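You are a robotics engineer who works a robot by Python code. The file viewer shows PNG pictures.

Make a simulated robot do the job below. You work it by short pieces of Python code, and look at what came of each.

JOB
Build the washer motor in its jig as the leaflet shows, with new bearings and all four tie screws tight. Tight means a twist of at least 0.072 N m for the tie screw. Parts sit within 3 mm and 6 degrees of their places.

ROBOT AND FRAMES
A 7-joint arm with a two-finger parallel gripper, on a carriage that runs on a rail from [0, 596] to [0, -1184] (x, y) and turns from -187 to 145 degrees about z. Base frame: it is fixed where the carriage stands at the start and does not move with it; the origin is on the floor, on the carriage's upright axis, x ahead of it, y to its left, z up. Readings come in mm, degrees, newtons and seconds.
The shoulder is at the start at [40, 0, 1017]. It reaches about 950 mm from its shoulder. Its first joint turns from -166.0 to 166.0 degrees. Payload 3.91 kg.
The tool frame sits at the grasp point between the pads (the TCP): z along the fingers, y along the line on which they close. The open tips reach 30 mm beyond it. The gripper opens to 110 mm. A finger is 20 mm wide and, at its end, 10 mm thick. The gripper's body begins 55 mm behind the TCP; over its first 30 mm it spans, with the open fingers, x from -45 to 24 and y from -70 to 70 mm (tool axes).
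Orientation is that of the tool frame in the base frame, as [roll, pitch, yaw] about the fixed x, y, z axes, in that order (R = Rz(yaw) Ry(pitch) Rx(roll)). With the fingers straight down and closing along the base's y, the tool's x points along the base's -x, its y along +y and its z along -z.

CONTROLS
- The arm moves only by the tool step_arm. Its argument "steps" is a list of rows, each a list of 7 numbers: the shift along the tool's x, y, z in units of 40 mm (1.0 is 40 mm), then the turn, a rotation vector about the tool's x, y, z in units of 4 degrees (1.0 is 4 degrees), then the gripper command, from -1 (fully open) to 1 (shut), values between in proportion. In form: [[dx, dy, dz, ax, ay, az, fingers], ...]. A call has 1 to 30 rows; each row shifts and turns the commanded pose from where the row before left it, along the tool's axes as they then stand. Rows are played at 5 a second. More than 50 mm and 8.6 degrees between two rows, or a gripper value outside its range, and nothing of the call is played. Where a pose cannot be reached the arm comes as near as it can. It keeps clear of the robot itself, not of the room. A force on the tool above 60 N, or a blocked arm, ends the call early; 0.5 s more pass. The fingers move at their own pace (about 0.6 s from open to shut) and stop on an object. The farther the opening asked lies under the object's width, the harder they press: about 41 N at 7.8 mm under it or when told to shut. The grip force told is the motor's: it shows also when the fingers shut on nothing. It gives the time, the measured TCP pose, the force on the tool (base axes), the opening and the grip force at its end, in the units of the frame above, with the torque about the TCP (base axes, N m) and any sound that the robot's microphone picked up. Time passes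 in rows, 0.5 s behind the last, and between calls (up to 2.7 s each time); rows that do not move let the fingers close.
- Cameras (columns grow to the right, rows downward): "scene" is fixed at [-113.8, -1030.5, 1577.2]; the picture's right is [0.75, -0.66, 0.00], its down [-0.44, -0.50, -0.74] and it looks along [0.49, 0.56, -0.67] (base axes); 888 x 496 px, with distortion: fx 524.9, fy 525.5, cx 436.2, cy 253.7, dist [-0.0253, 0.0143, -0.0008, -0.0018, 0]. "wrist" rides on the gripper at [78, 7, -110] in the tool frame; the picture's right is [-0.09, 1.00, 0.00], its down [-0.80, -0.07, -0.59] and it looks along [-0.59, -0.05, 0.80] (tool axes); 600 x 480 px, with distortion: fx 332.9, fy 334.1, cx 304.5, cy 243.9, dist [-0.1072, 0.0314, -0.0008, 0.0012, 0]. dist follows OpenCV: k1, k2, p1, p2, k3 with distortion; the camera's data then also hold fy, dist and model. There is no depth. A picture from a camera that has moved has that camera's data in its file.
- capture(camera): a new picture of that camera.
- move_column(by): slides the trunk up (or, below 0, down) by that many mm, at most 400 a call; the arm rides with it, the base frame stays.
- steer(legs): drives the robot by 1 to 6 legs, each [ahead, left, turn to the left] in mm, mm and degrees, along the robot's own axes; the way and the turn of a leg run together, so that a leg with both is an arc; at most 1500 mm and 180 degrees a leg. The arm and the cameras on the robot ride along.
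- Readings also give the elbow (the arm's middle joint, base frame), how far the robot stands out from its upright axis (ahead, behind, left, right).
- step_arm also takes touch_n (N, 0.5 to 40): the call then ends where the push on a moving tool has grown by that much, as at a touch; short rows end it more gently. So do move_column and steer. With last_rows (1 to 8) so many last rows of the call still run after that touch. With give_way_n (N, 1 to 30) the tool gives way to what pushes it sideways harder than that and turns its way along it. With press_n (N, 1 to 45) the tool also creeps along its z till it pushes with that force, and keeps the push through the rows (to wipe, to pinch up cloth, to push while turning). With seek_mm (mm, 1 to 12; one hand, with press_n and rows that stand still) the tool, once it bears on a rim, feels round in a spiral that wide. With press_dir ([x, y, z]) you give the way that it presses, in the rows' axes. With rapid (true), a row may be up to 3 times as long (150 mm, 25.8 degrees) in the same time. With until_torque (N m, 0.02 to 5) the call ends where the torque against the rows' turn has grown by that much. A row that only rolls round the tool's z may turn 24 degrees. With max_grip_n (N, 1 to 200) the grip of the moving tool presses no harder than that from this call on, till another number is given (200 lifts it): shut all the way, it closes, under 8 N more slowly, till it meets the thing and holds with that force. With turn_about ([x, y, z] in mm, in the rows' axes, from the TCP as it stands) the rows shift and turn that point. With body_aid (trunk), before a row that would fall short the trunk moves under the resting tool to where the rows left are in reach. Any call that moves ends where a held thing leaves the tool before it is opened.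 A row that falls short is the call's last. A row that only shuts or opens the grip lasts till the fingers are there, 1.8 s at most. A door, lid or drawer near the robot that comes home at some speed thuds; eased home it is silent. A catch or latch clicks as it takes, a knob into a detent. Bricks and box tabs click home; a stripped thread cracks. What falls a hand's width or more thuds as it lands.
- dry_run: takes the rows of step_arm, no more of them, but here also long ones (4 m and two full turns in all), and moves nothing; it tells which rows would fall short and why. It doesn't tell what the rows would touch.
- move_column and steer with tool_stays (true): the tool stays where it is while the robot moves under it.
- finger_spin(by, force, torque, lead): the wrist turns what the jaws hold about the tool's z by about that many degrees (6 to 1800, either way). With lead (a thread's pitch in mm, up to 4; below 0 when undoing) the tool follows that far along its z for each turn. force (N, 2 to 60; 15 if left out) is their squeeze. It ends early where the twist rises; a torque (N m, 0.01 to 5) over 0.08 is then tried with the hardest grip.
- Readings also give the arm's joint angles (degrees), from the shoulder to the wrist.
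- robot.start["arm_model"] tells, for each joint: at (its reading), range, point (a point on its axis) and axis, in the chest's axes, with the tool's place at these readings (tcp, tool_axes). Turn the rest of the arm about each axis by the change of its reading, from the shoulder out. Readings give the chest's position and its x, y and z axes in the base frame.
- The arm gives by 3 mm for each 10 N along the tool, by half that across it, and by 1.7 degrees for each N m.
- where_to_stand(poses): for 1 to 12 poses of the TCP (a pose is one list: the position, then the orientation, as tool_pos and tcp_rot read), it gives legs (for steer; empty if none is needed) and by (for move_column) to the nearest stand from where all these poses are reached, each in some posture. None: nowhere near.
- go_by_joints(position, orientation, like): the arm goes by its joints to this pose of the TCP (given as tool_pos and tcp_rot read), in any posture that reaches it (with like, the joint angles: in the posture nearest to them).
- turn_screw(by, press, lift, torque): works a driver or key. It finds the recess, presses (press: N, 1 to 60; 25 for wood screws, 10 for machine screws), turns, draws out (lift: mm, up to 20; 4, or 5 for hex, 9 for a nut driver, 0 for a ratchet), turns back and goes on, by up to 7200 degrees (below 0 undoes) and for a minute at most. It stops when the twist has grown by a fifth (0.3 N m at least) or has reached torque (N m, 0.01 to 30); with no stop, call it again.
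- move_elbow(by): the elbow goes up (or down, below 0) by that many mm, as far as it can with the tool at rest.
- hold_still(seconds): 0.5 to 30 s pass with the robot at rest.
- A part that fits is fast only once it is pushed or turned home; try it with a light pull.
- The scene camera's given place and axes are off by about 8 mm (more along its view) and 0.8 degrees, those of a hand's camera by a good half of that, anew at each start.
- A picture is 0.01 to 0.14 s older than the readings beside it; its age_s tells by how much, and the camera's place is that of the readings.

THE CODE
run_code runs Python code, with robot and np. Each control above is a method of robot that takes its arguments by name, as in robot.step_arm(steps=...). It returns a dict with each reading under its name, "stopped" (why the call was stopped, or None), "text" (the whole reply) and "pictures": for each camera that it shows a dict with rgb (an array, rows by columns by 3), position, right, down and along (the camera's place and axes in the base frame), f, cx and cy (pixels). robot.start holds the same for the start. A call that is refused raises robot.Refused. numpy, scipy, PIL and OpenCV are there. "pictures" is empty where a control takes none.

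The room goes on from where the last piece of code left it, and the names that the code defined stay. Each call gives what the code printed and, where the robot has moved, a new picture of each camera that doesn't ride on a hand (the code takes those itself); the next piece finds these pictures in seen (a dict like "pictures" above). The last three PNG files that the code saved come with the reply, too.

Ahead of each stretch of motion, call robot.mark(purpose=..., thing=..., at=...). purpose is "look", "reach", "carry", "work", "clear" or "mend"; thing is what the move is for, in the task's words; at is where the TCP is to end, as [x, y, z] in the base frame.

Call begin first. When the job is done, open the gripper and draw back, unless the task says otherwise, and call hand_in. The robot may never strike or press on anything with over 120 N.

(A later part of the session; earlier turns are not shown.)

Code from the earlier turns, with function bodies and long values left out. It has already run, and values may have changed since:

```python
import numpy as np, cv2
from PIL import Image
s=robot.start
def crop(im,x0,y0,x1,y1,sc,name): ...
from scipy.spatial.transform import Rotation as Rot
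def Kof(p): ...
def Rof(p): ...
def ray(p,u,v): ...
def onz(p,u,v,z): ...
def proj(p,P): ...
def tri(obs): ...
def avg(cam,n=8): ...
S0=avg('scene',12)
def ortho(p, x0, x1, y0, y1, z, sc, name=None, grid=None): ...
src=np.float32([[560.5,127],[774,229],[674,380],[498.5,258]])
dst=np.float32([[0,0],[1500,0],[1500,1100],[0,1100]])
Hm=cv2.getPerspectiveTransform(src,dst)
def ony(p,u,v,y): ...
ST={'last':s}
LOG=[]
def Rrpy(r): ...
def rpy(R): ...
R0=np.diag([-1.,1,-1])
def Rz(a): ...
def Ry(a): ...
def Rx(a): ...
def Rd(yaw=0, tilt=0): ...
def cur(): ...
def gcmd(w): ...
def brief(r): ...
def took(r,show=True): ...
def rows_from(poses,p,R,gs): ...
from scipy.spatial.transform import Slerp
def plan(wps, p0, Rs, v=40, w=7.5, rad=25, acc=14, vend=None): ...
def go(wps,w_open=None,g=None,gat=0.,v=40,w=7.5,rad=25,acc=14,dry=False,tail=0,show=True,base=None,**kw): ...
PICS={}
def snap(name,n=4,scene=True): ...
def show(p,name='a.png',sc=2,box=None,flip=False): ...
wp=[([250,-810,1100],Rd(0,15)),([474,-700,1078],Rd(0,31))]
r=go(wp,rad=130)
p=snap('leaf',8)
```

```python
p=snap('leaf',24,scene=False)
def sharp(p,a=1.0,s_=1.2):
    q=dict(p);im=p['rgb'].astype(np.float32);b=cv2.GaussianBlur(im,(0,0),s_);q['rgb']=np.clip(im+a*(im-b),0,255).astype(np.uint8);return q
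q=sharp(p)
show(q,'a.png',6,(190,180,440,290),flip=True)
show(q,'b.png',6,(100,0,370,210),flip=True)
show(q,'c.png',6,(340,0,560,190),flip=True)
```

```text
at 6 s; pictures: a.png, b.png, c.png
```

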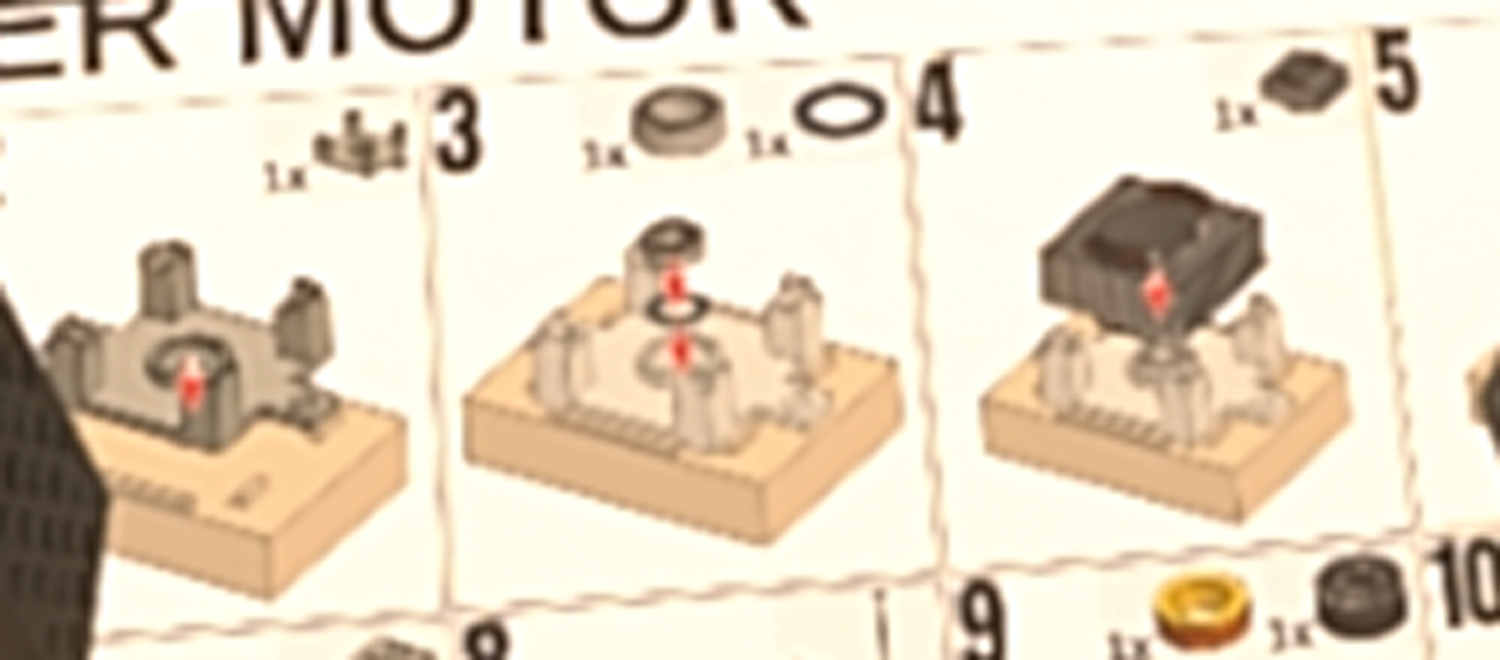

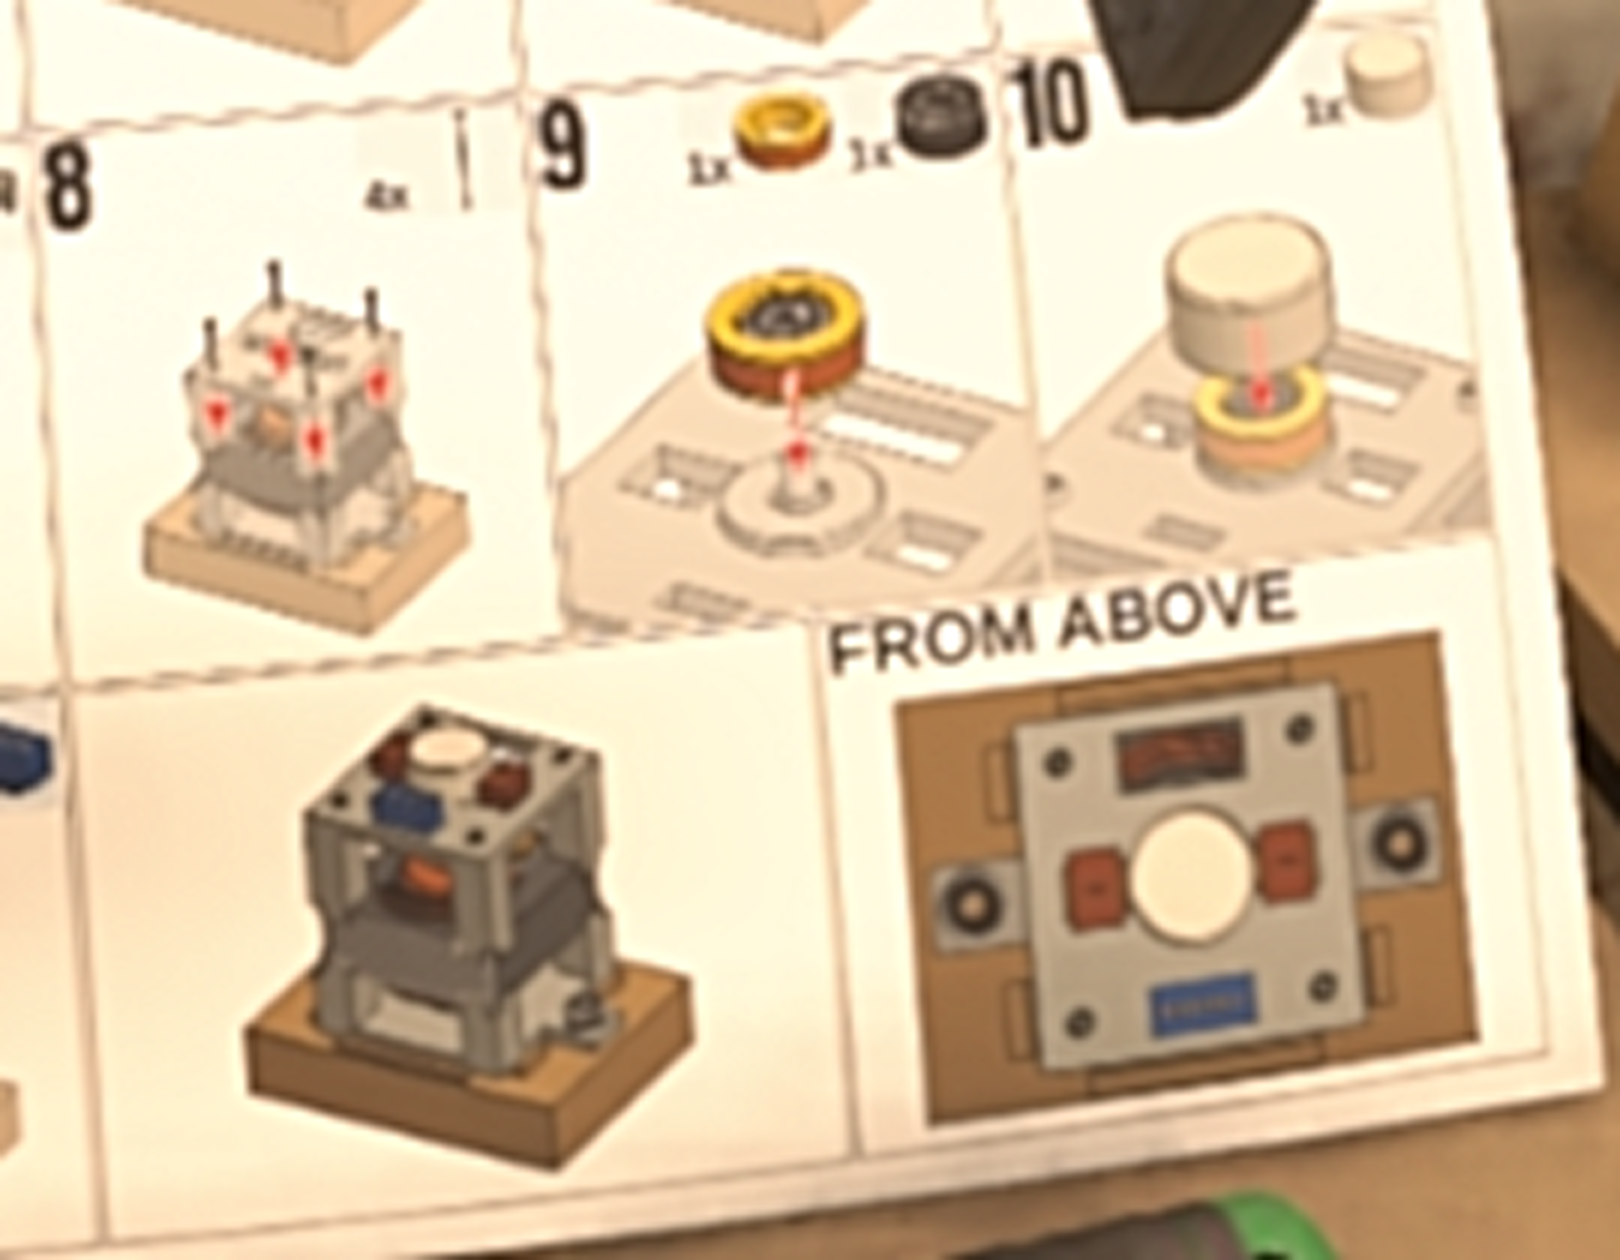

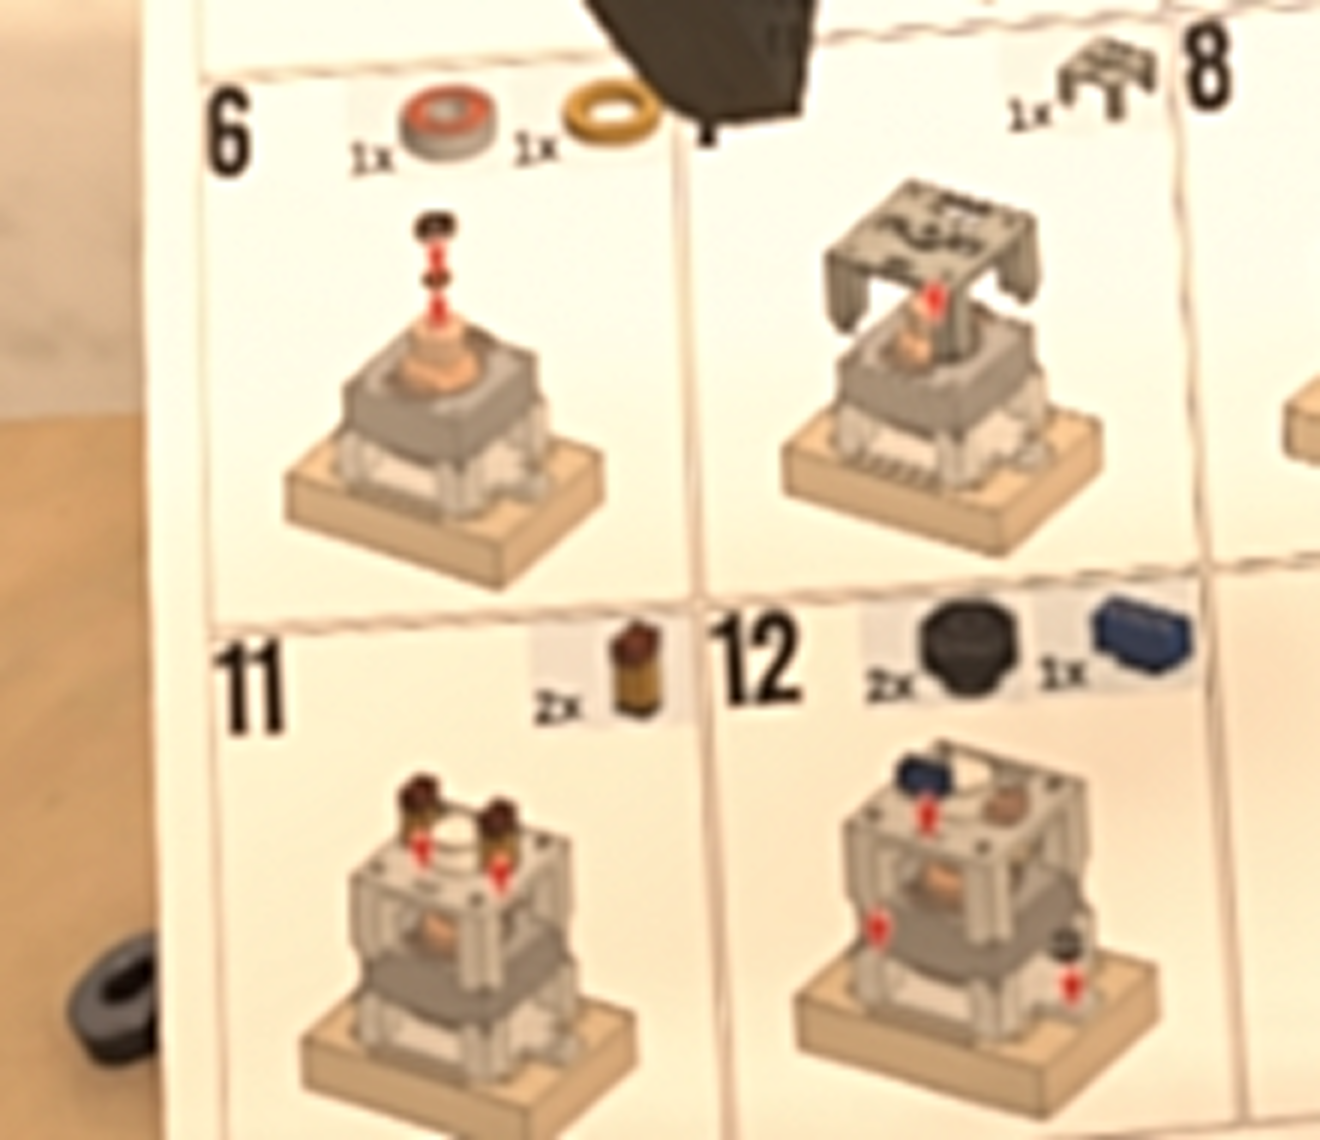

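```python
robot.mark(purpose="reach",thing="front end shield",at=[360,-220,830])
r=go([([395,-470,960],Rd(0,0))])
print(r['joint angles'])
p=snap('jig',8)
show(p,'a.png',2.5,(0,0,600,330),flip=False)
```

```text
t 8.8 pos [395.1, -471.4, 959.0] rot [179.9, 0.3, -179.7] F [-0.6, 0.9, 0.4] T [-0.02, 0.04, 0.05] w 110.0 gf 0.1 stop None
   > joints allow a turn about the tool's z of: [170.0, -230.0]
[43.9, 7.1, 39.4, 129.4, -6.4, 45.0, -0.2]
at 9 s; pictures: scene, a.png
```

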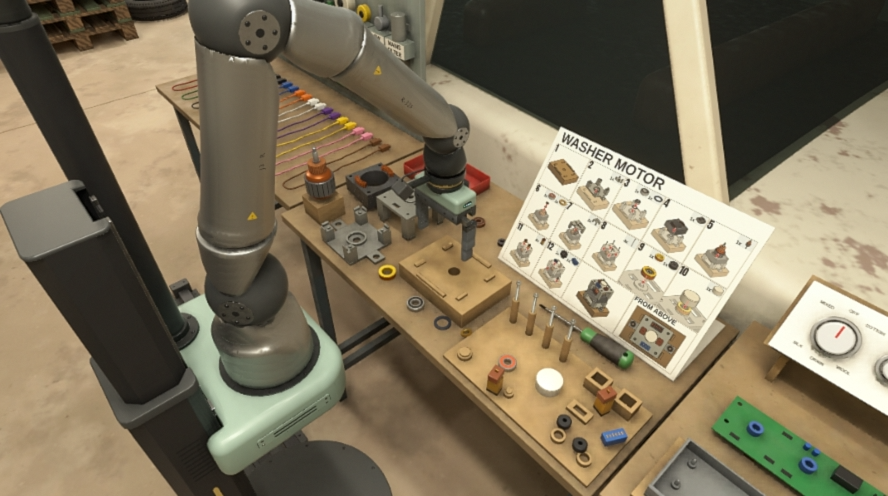

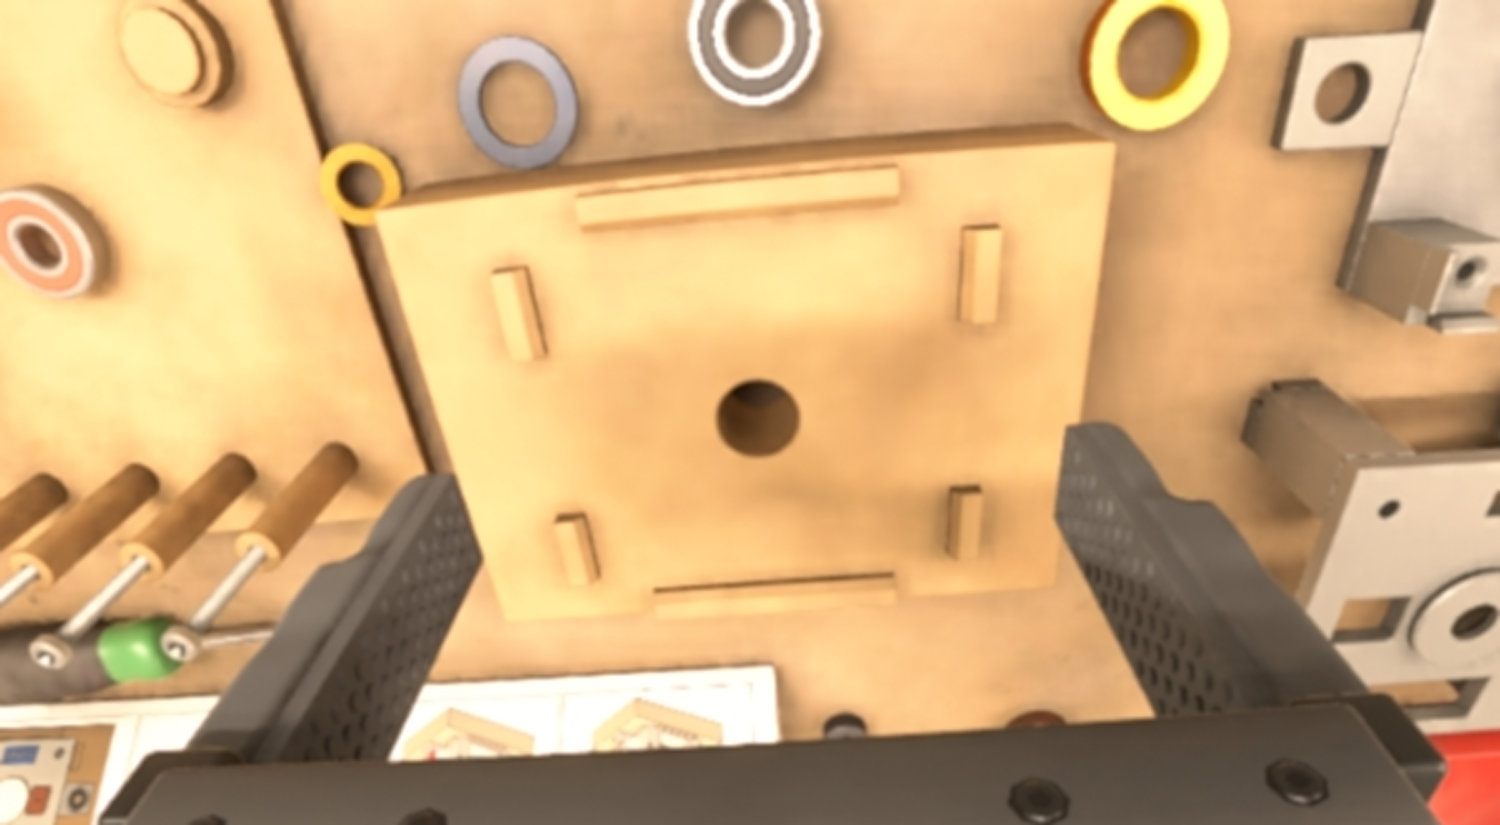

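```python
r=go([([356,-228,925],Rd(0,0))],w_open=64,base=ST['cmd'])
print(r['joint angles'])
p=snap('fs',8)
show(p,'a.png',2.5,(0,0,600,330),flip=False)
```

```text
t 11.4 pos [355.9, -227.0, 923.6] rot [179.9, 0.3, -179.8] F [-0.4, 0.2, 0.7] T [-0.02, 0.0, 0.02] w 64.5 gf 0.0 stop None
   > joints allow a turn about the tool's z of: [130.0, -270.0]
[9.8, 16.7, 47.3, 128.3, -19.0, 41.5, 50.8]
at 11 s; pictures: scene, a.png
```

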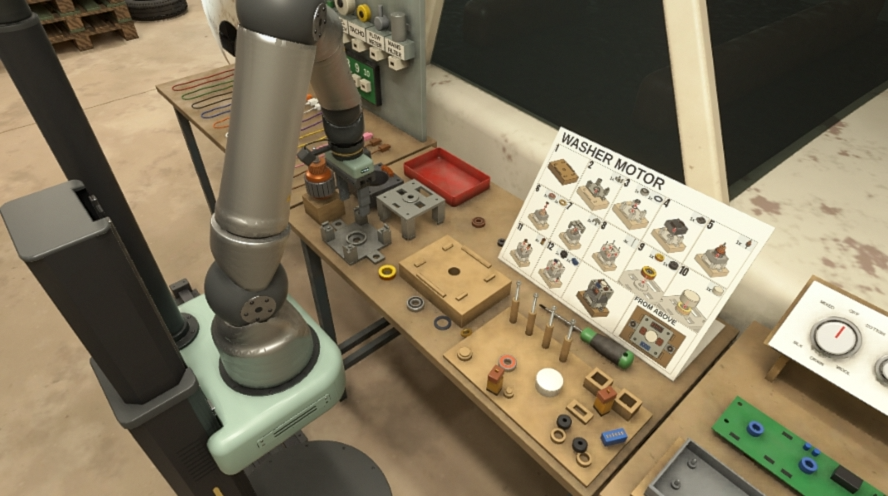

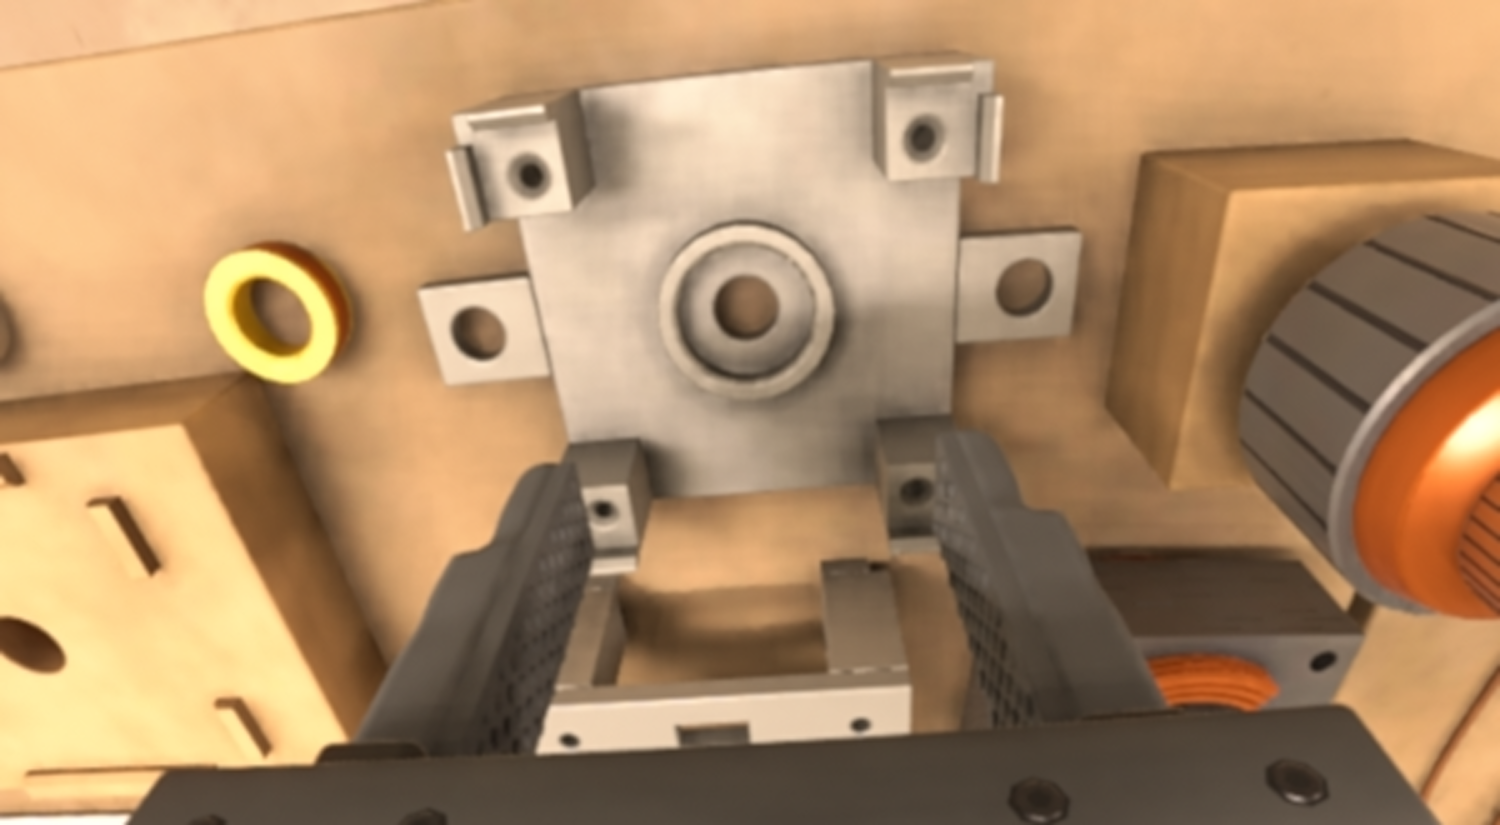

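```python
def zoom(p,box,sc,name=None,marks=None,lines=None,gamma=1.0,tick=10):
    x0,y0,x1,y1=[int(round(b)) for b in box]
    M=np.float32([[sc,0,-x0*sc],[0,sc,-y0*sc]])
    c=cv2.warpAffine(p['rgb'],M,(int((x1-x0)*sc),int((y1-y0)*sc)),flags=cv2.INTER_CUBIC)
    if gamma!=1: c=(255*(c/255.)**gamma).astype(np.uint8)
    c=np.ascontiguousarray(c)
    for u in range(-(-x0//tick)*tick,x1,tick):
        cv2.line(c,(int((u-x0)*sc),0),(int((u-x0)*sc),8),(0,0,255),1)
        if (u//tick)%2==0 or sc*tick>45: cv2.putText(c,str(u),(int((u-x0)*sc)+2,20),0,.42,(0,0,255),1)
    for v in range(-(-y0//tick)*tick,y1,tick):
        cv2.line(c,(0,int((v-y0)*sc)),(8,int((v-y0)*sc)),(0,0,255),1)
        if (v//tick)%2==0 or sc*tick>45: cv2.putText(c,str(v),(10,int((v-y0)*sc)+4),0,.42,(0,0,255),1)
    if lines is not None:
        for L in lines:
            col=(0,255,0)
            if isinstance(L,tuple): L,col=L
            cv2.polylines(c,[np.round((np.array(L)-[x0,y0])*sc*16).astype(np.int32)],False,col,1,cv2.LINE_AA,4)
    if marks is not None:
        for m in marks:
            cv2.circle(c,(int(round((m[0]-x0)*sc*16)),int(round((m[1]-y0)*sc*16))),24,(255,0,255),-1,cv2.LINE_AA,4)
    if name: Image.fromarray(c).save(name)
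    return c
for k in ['start','leaf','jig','fs']:
    p=PICS[k];t,R=p['tcp'];print(k,R.T@(p['position']-t));print((R.T@Rof(p)).T.round(4).tolist())
zoom(PICS['fs'],(160,0,460,260),5,'a.png')
zoom(PICS['fs'],(170,160,470,320),5,'b.png',gamma=.6)
zoom(PICS['S_start'],(300,170,520,345),6,'c.png')
```

```text
start [  78.49    5.85 -109.71]
[[-0.0901, 0.9959, -0.0006], [-0.8009, -0.0728, -0.5944], [-0.592, -0.0531, 0.8042]]
leaf [  78.7     6.17 -110.93]
[[-0.0908, 0.9959, 0.001], [-0.801, -0.0724, -0.5942], [-0.5917, -0.0548, 0.8043]]
jig [  77.77   10.   -110.19]
[[-0.0901, 0.9959, 0.0024], [-0.8006, -0.071, -0.5949], [-0.5923, -0.0555, 0.8038]]
fs [  77.8     7.37 -109.9 ]
[[-0.0887, 0.9961, 0.0037], [-0.8009, -0.0691, -0.5948], [-0.5922, -0.0557, 0.8038]]
at 11 s; pictures: a.png, b.png, c.png
```

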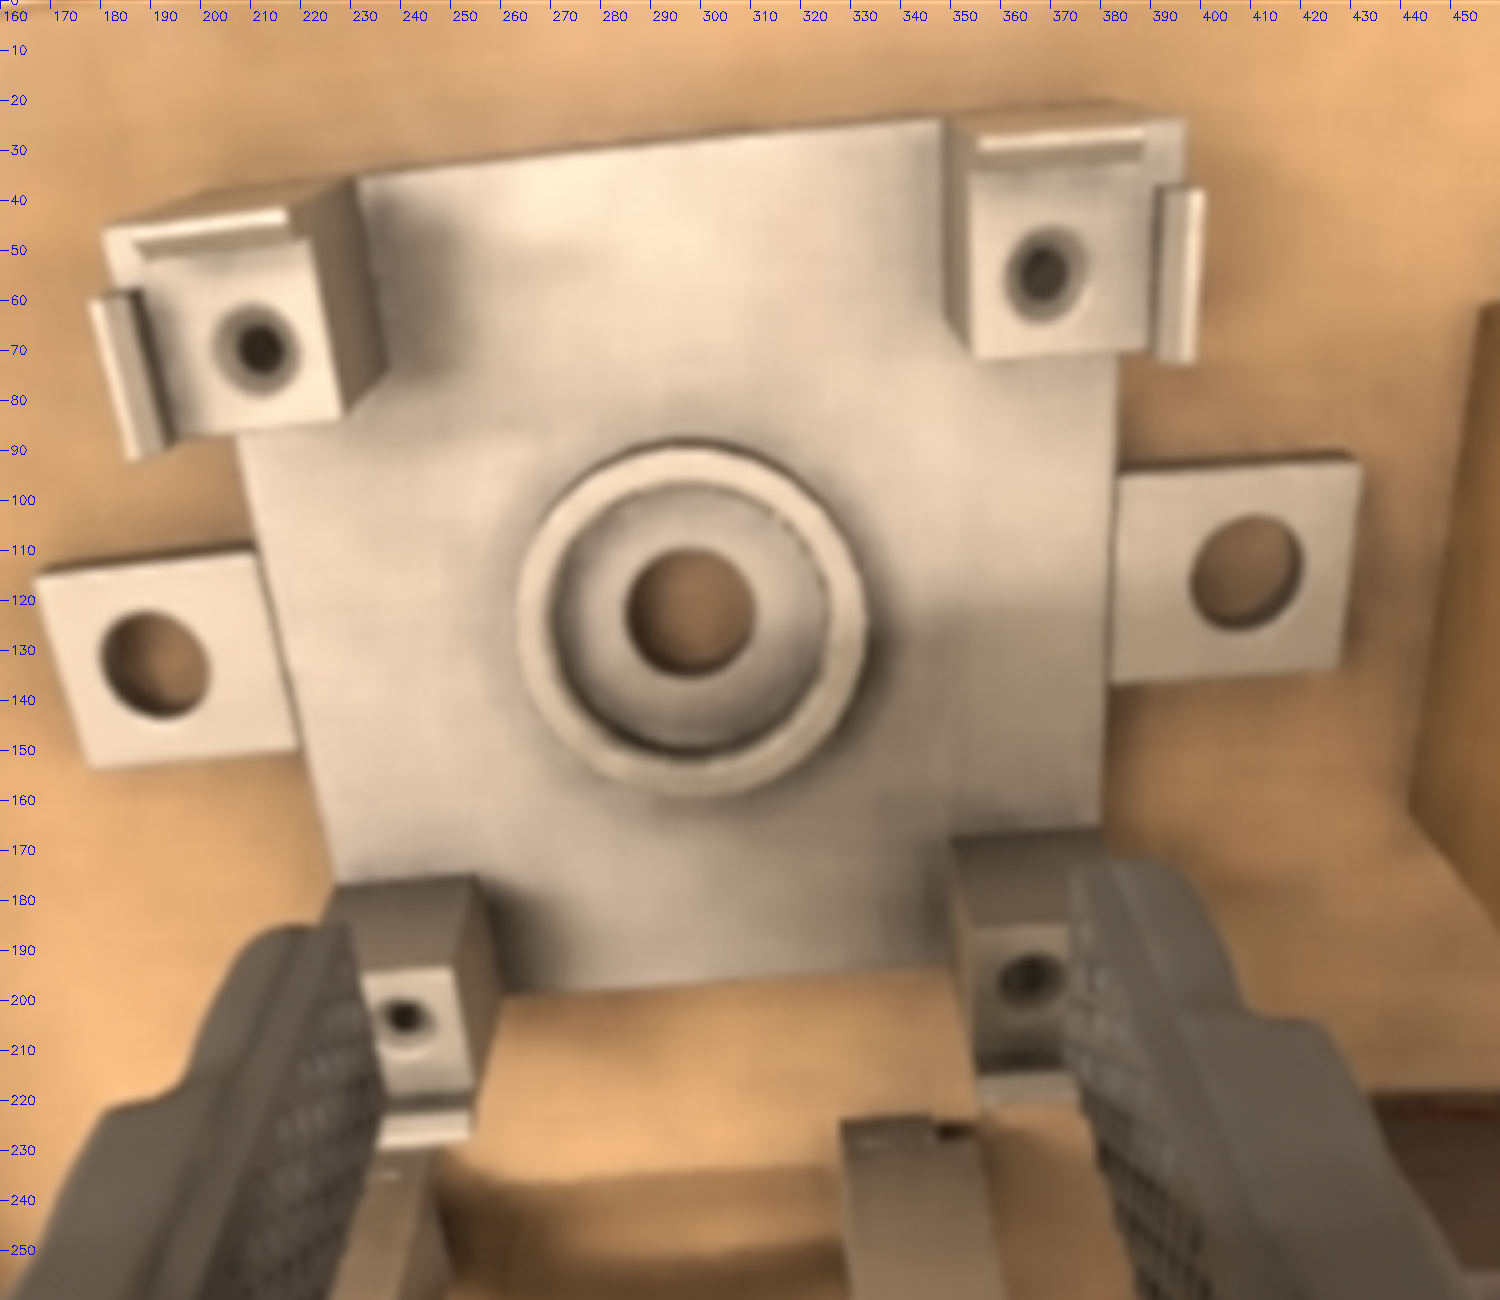

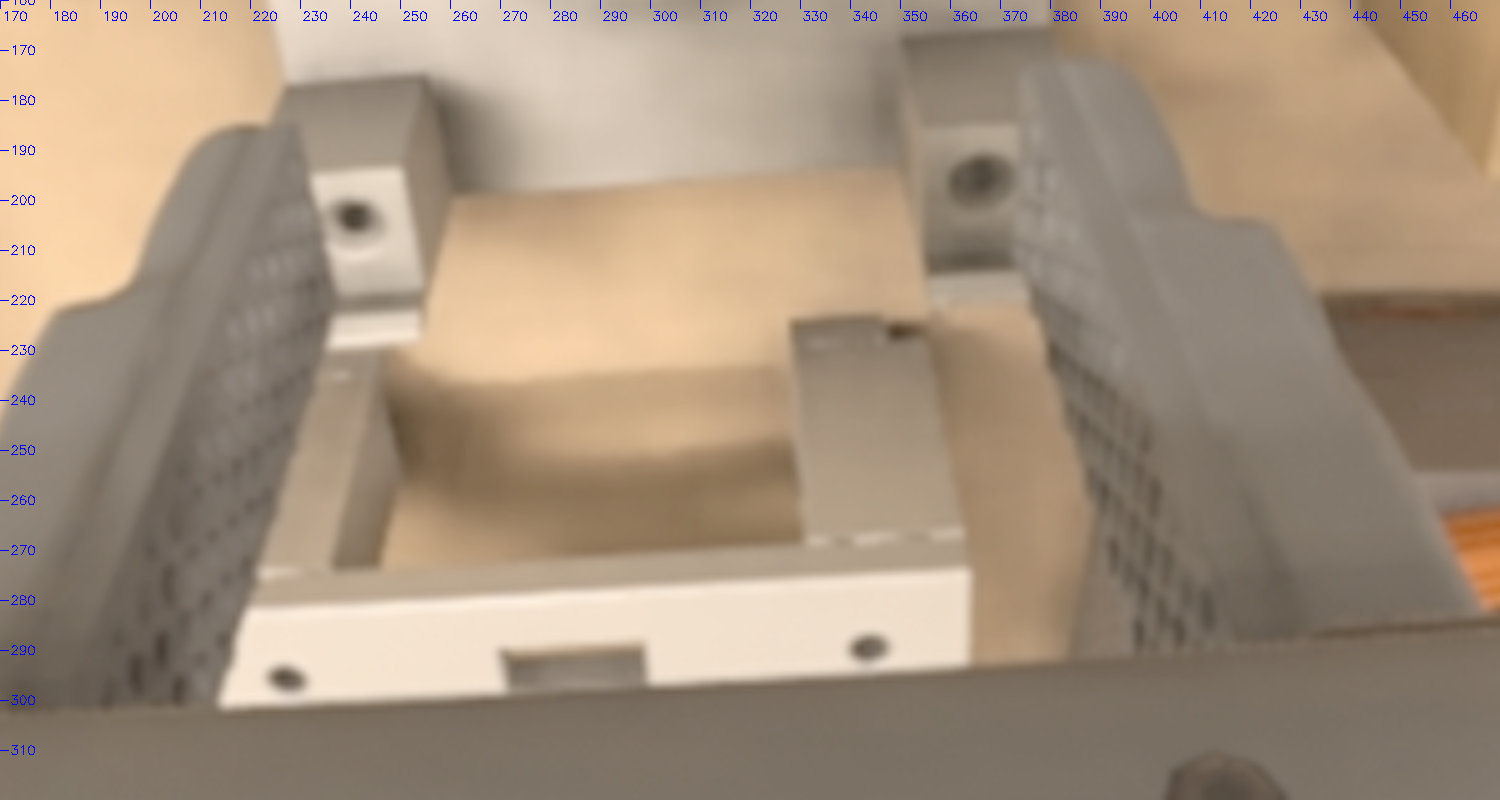

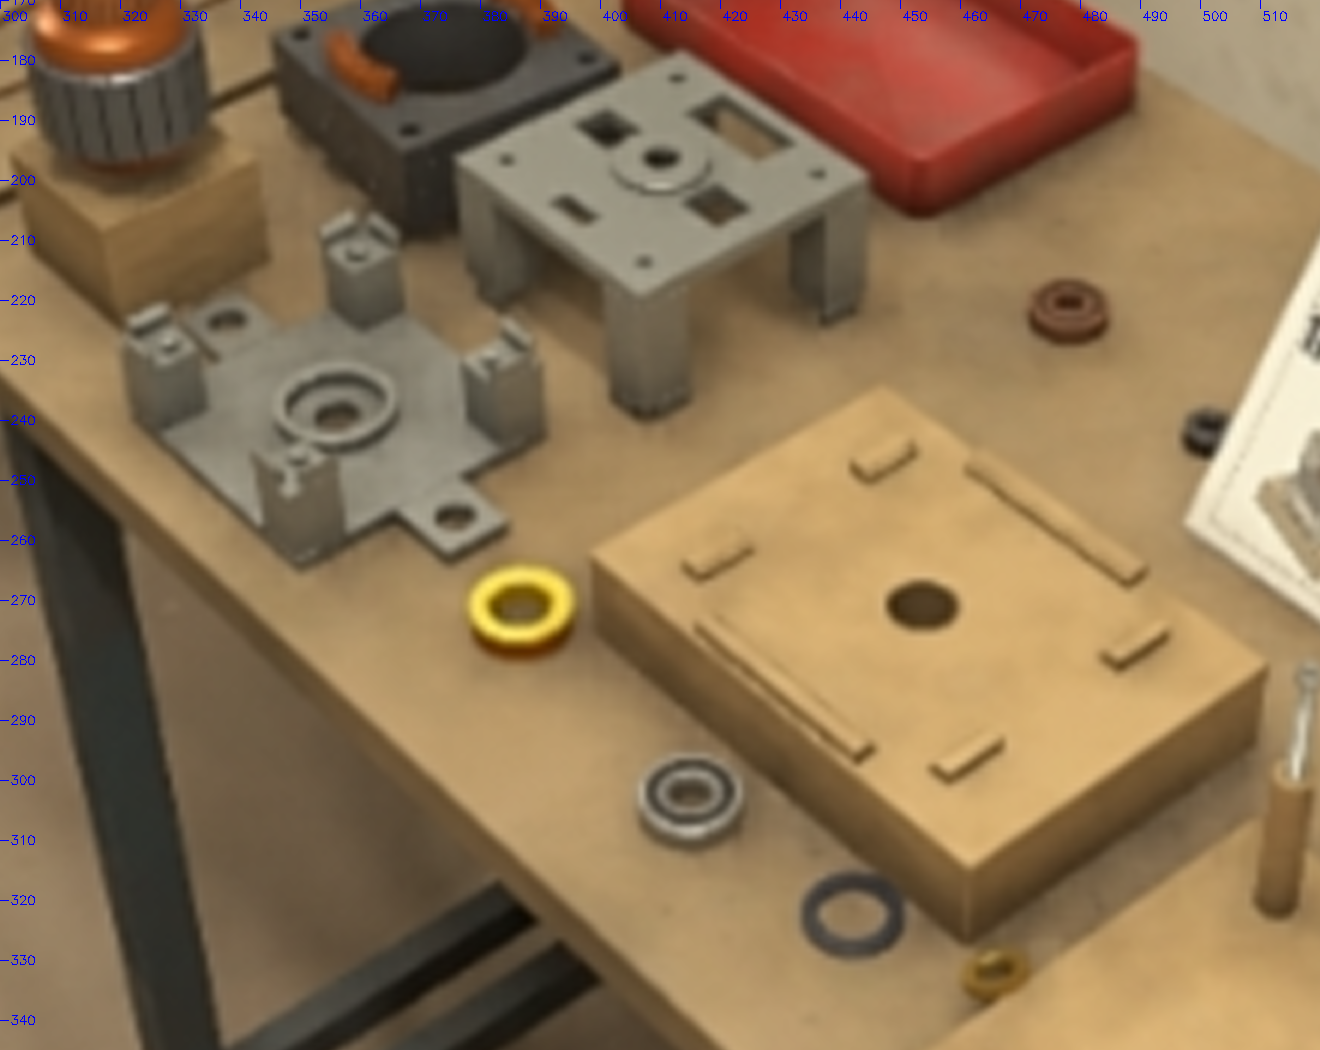

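```python
Ms=[PICS[k]['tcp'][1].T@Rof(PICS[k]) for k in ['start','leaf','jig','fs']]
MR0=Rot.from_matrix(np.array(Ms)).mean().as_matrix(); MT0=np.array([78.2,7.0,-110.1])
def toolcam(p,MR=None,MT=None):
    MR=MR0 if MR is None else MR; MT=MT0 if MT is None else MT
    q=dict(p);q['position']=MT;q['right'],q['down'],q['along']=MR.T;return q
def fingers(w):
    L=[]
    for sg in(-1,1):
        y=sg*w/2
        L.append(np.array([[10,y,-40],[10,y,30],[-10,y,30],[-10,y,-40]]));L.append(np.array([[10,y,30],[10,y+sg*10,30]]))
    return L
def dens(L,n=12):
    L=np.array(L,float);return np.concatenate([np.linspace(L[i],L[i+1],n) for i in range(len(L)-1)])
for k,nm in(('jig','a.png'),('fs','b.png')):
    p=PICS[k];q=toolcam(p)
    zoom(p,(100,150,520,320),4,nm,lines=[proj(q,dens(L)) for L in fingers(p['w'])],gamma=.7)
zoom(PICS['jig'],(100,0,520,290),4,'c.png',gamma=1.5)
for k in ['start','leaf','jig','fs']:
    p=PICS[k];Rt=Rof(p)@MR0.T;print(k,p['position']-Rt@MT0,rpy(Rt),p['tcp'][0],rpy(p['tcp'][1]))
```

```text
start [  -3.6  -423.83 1107.99] [ 179.97   -0.   -179.91] [  -3.3 -422.9 1108.4] [-179.9    0.  -179.9]
leaf [ 473.32 -700.13 1079.9 ] [179.73  30.78 179.84] [ 474.2 -699.3 1079.5] [179.8  30.8 179.9]
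jig [ 395.55 -468.49  959.13] [ 179.95    0.32 -179.71] [ 395.1 -471.4  959. ] [ 179.9    0.3 -179.7]
fs [ 356.32 -226.77  923.42] [-179.98    0.31 -179.73] [ 355.9 -227.   923.6] [ 179.9    0.3 -179.8]
at 11 s; pictures: a.png, b.png, c.png
```

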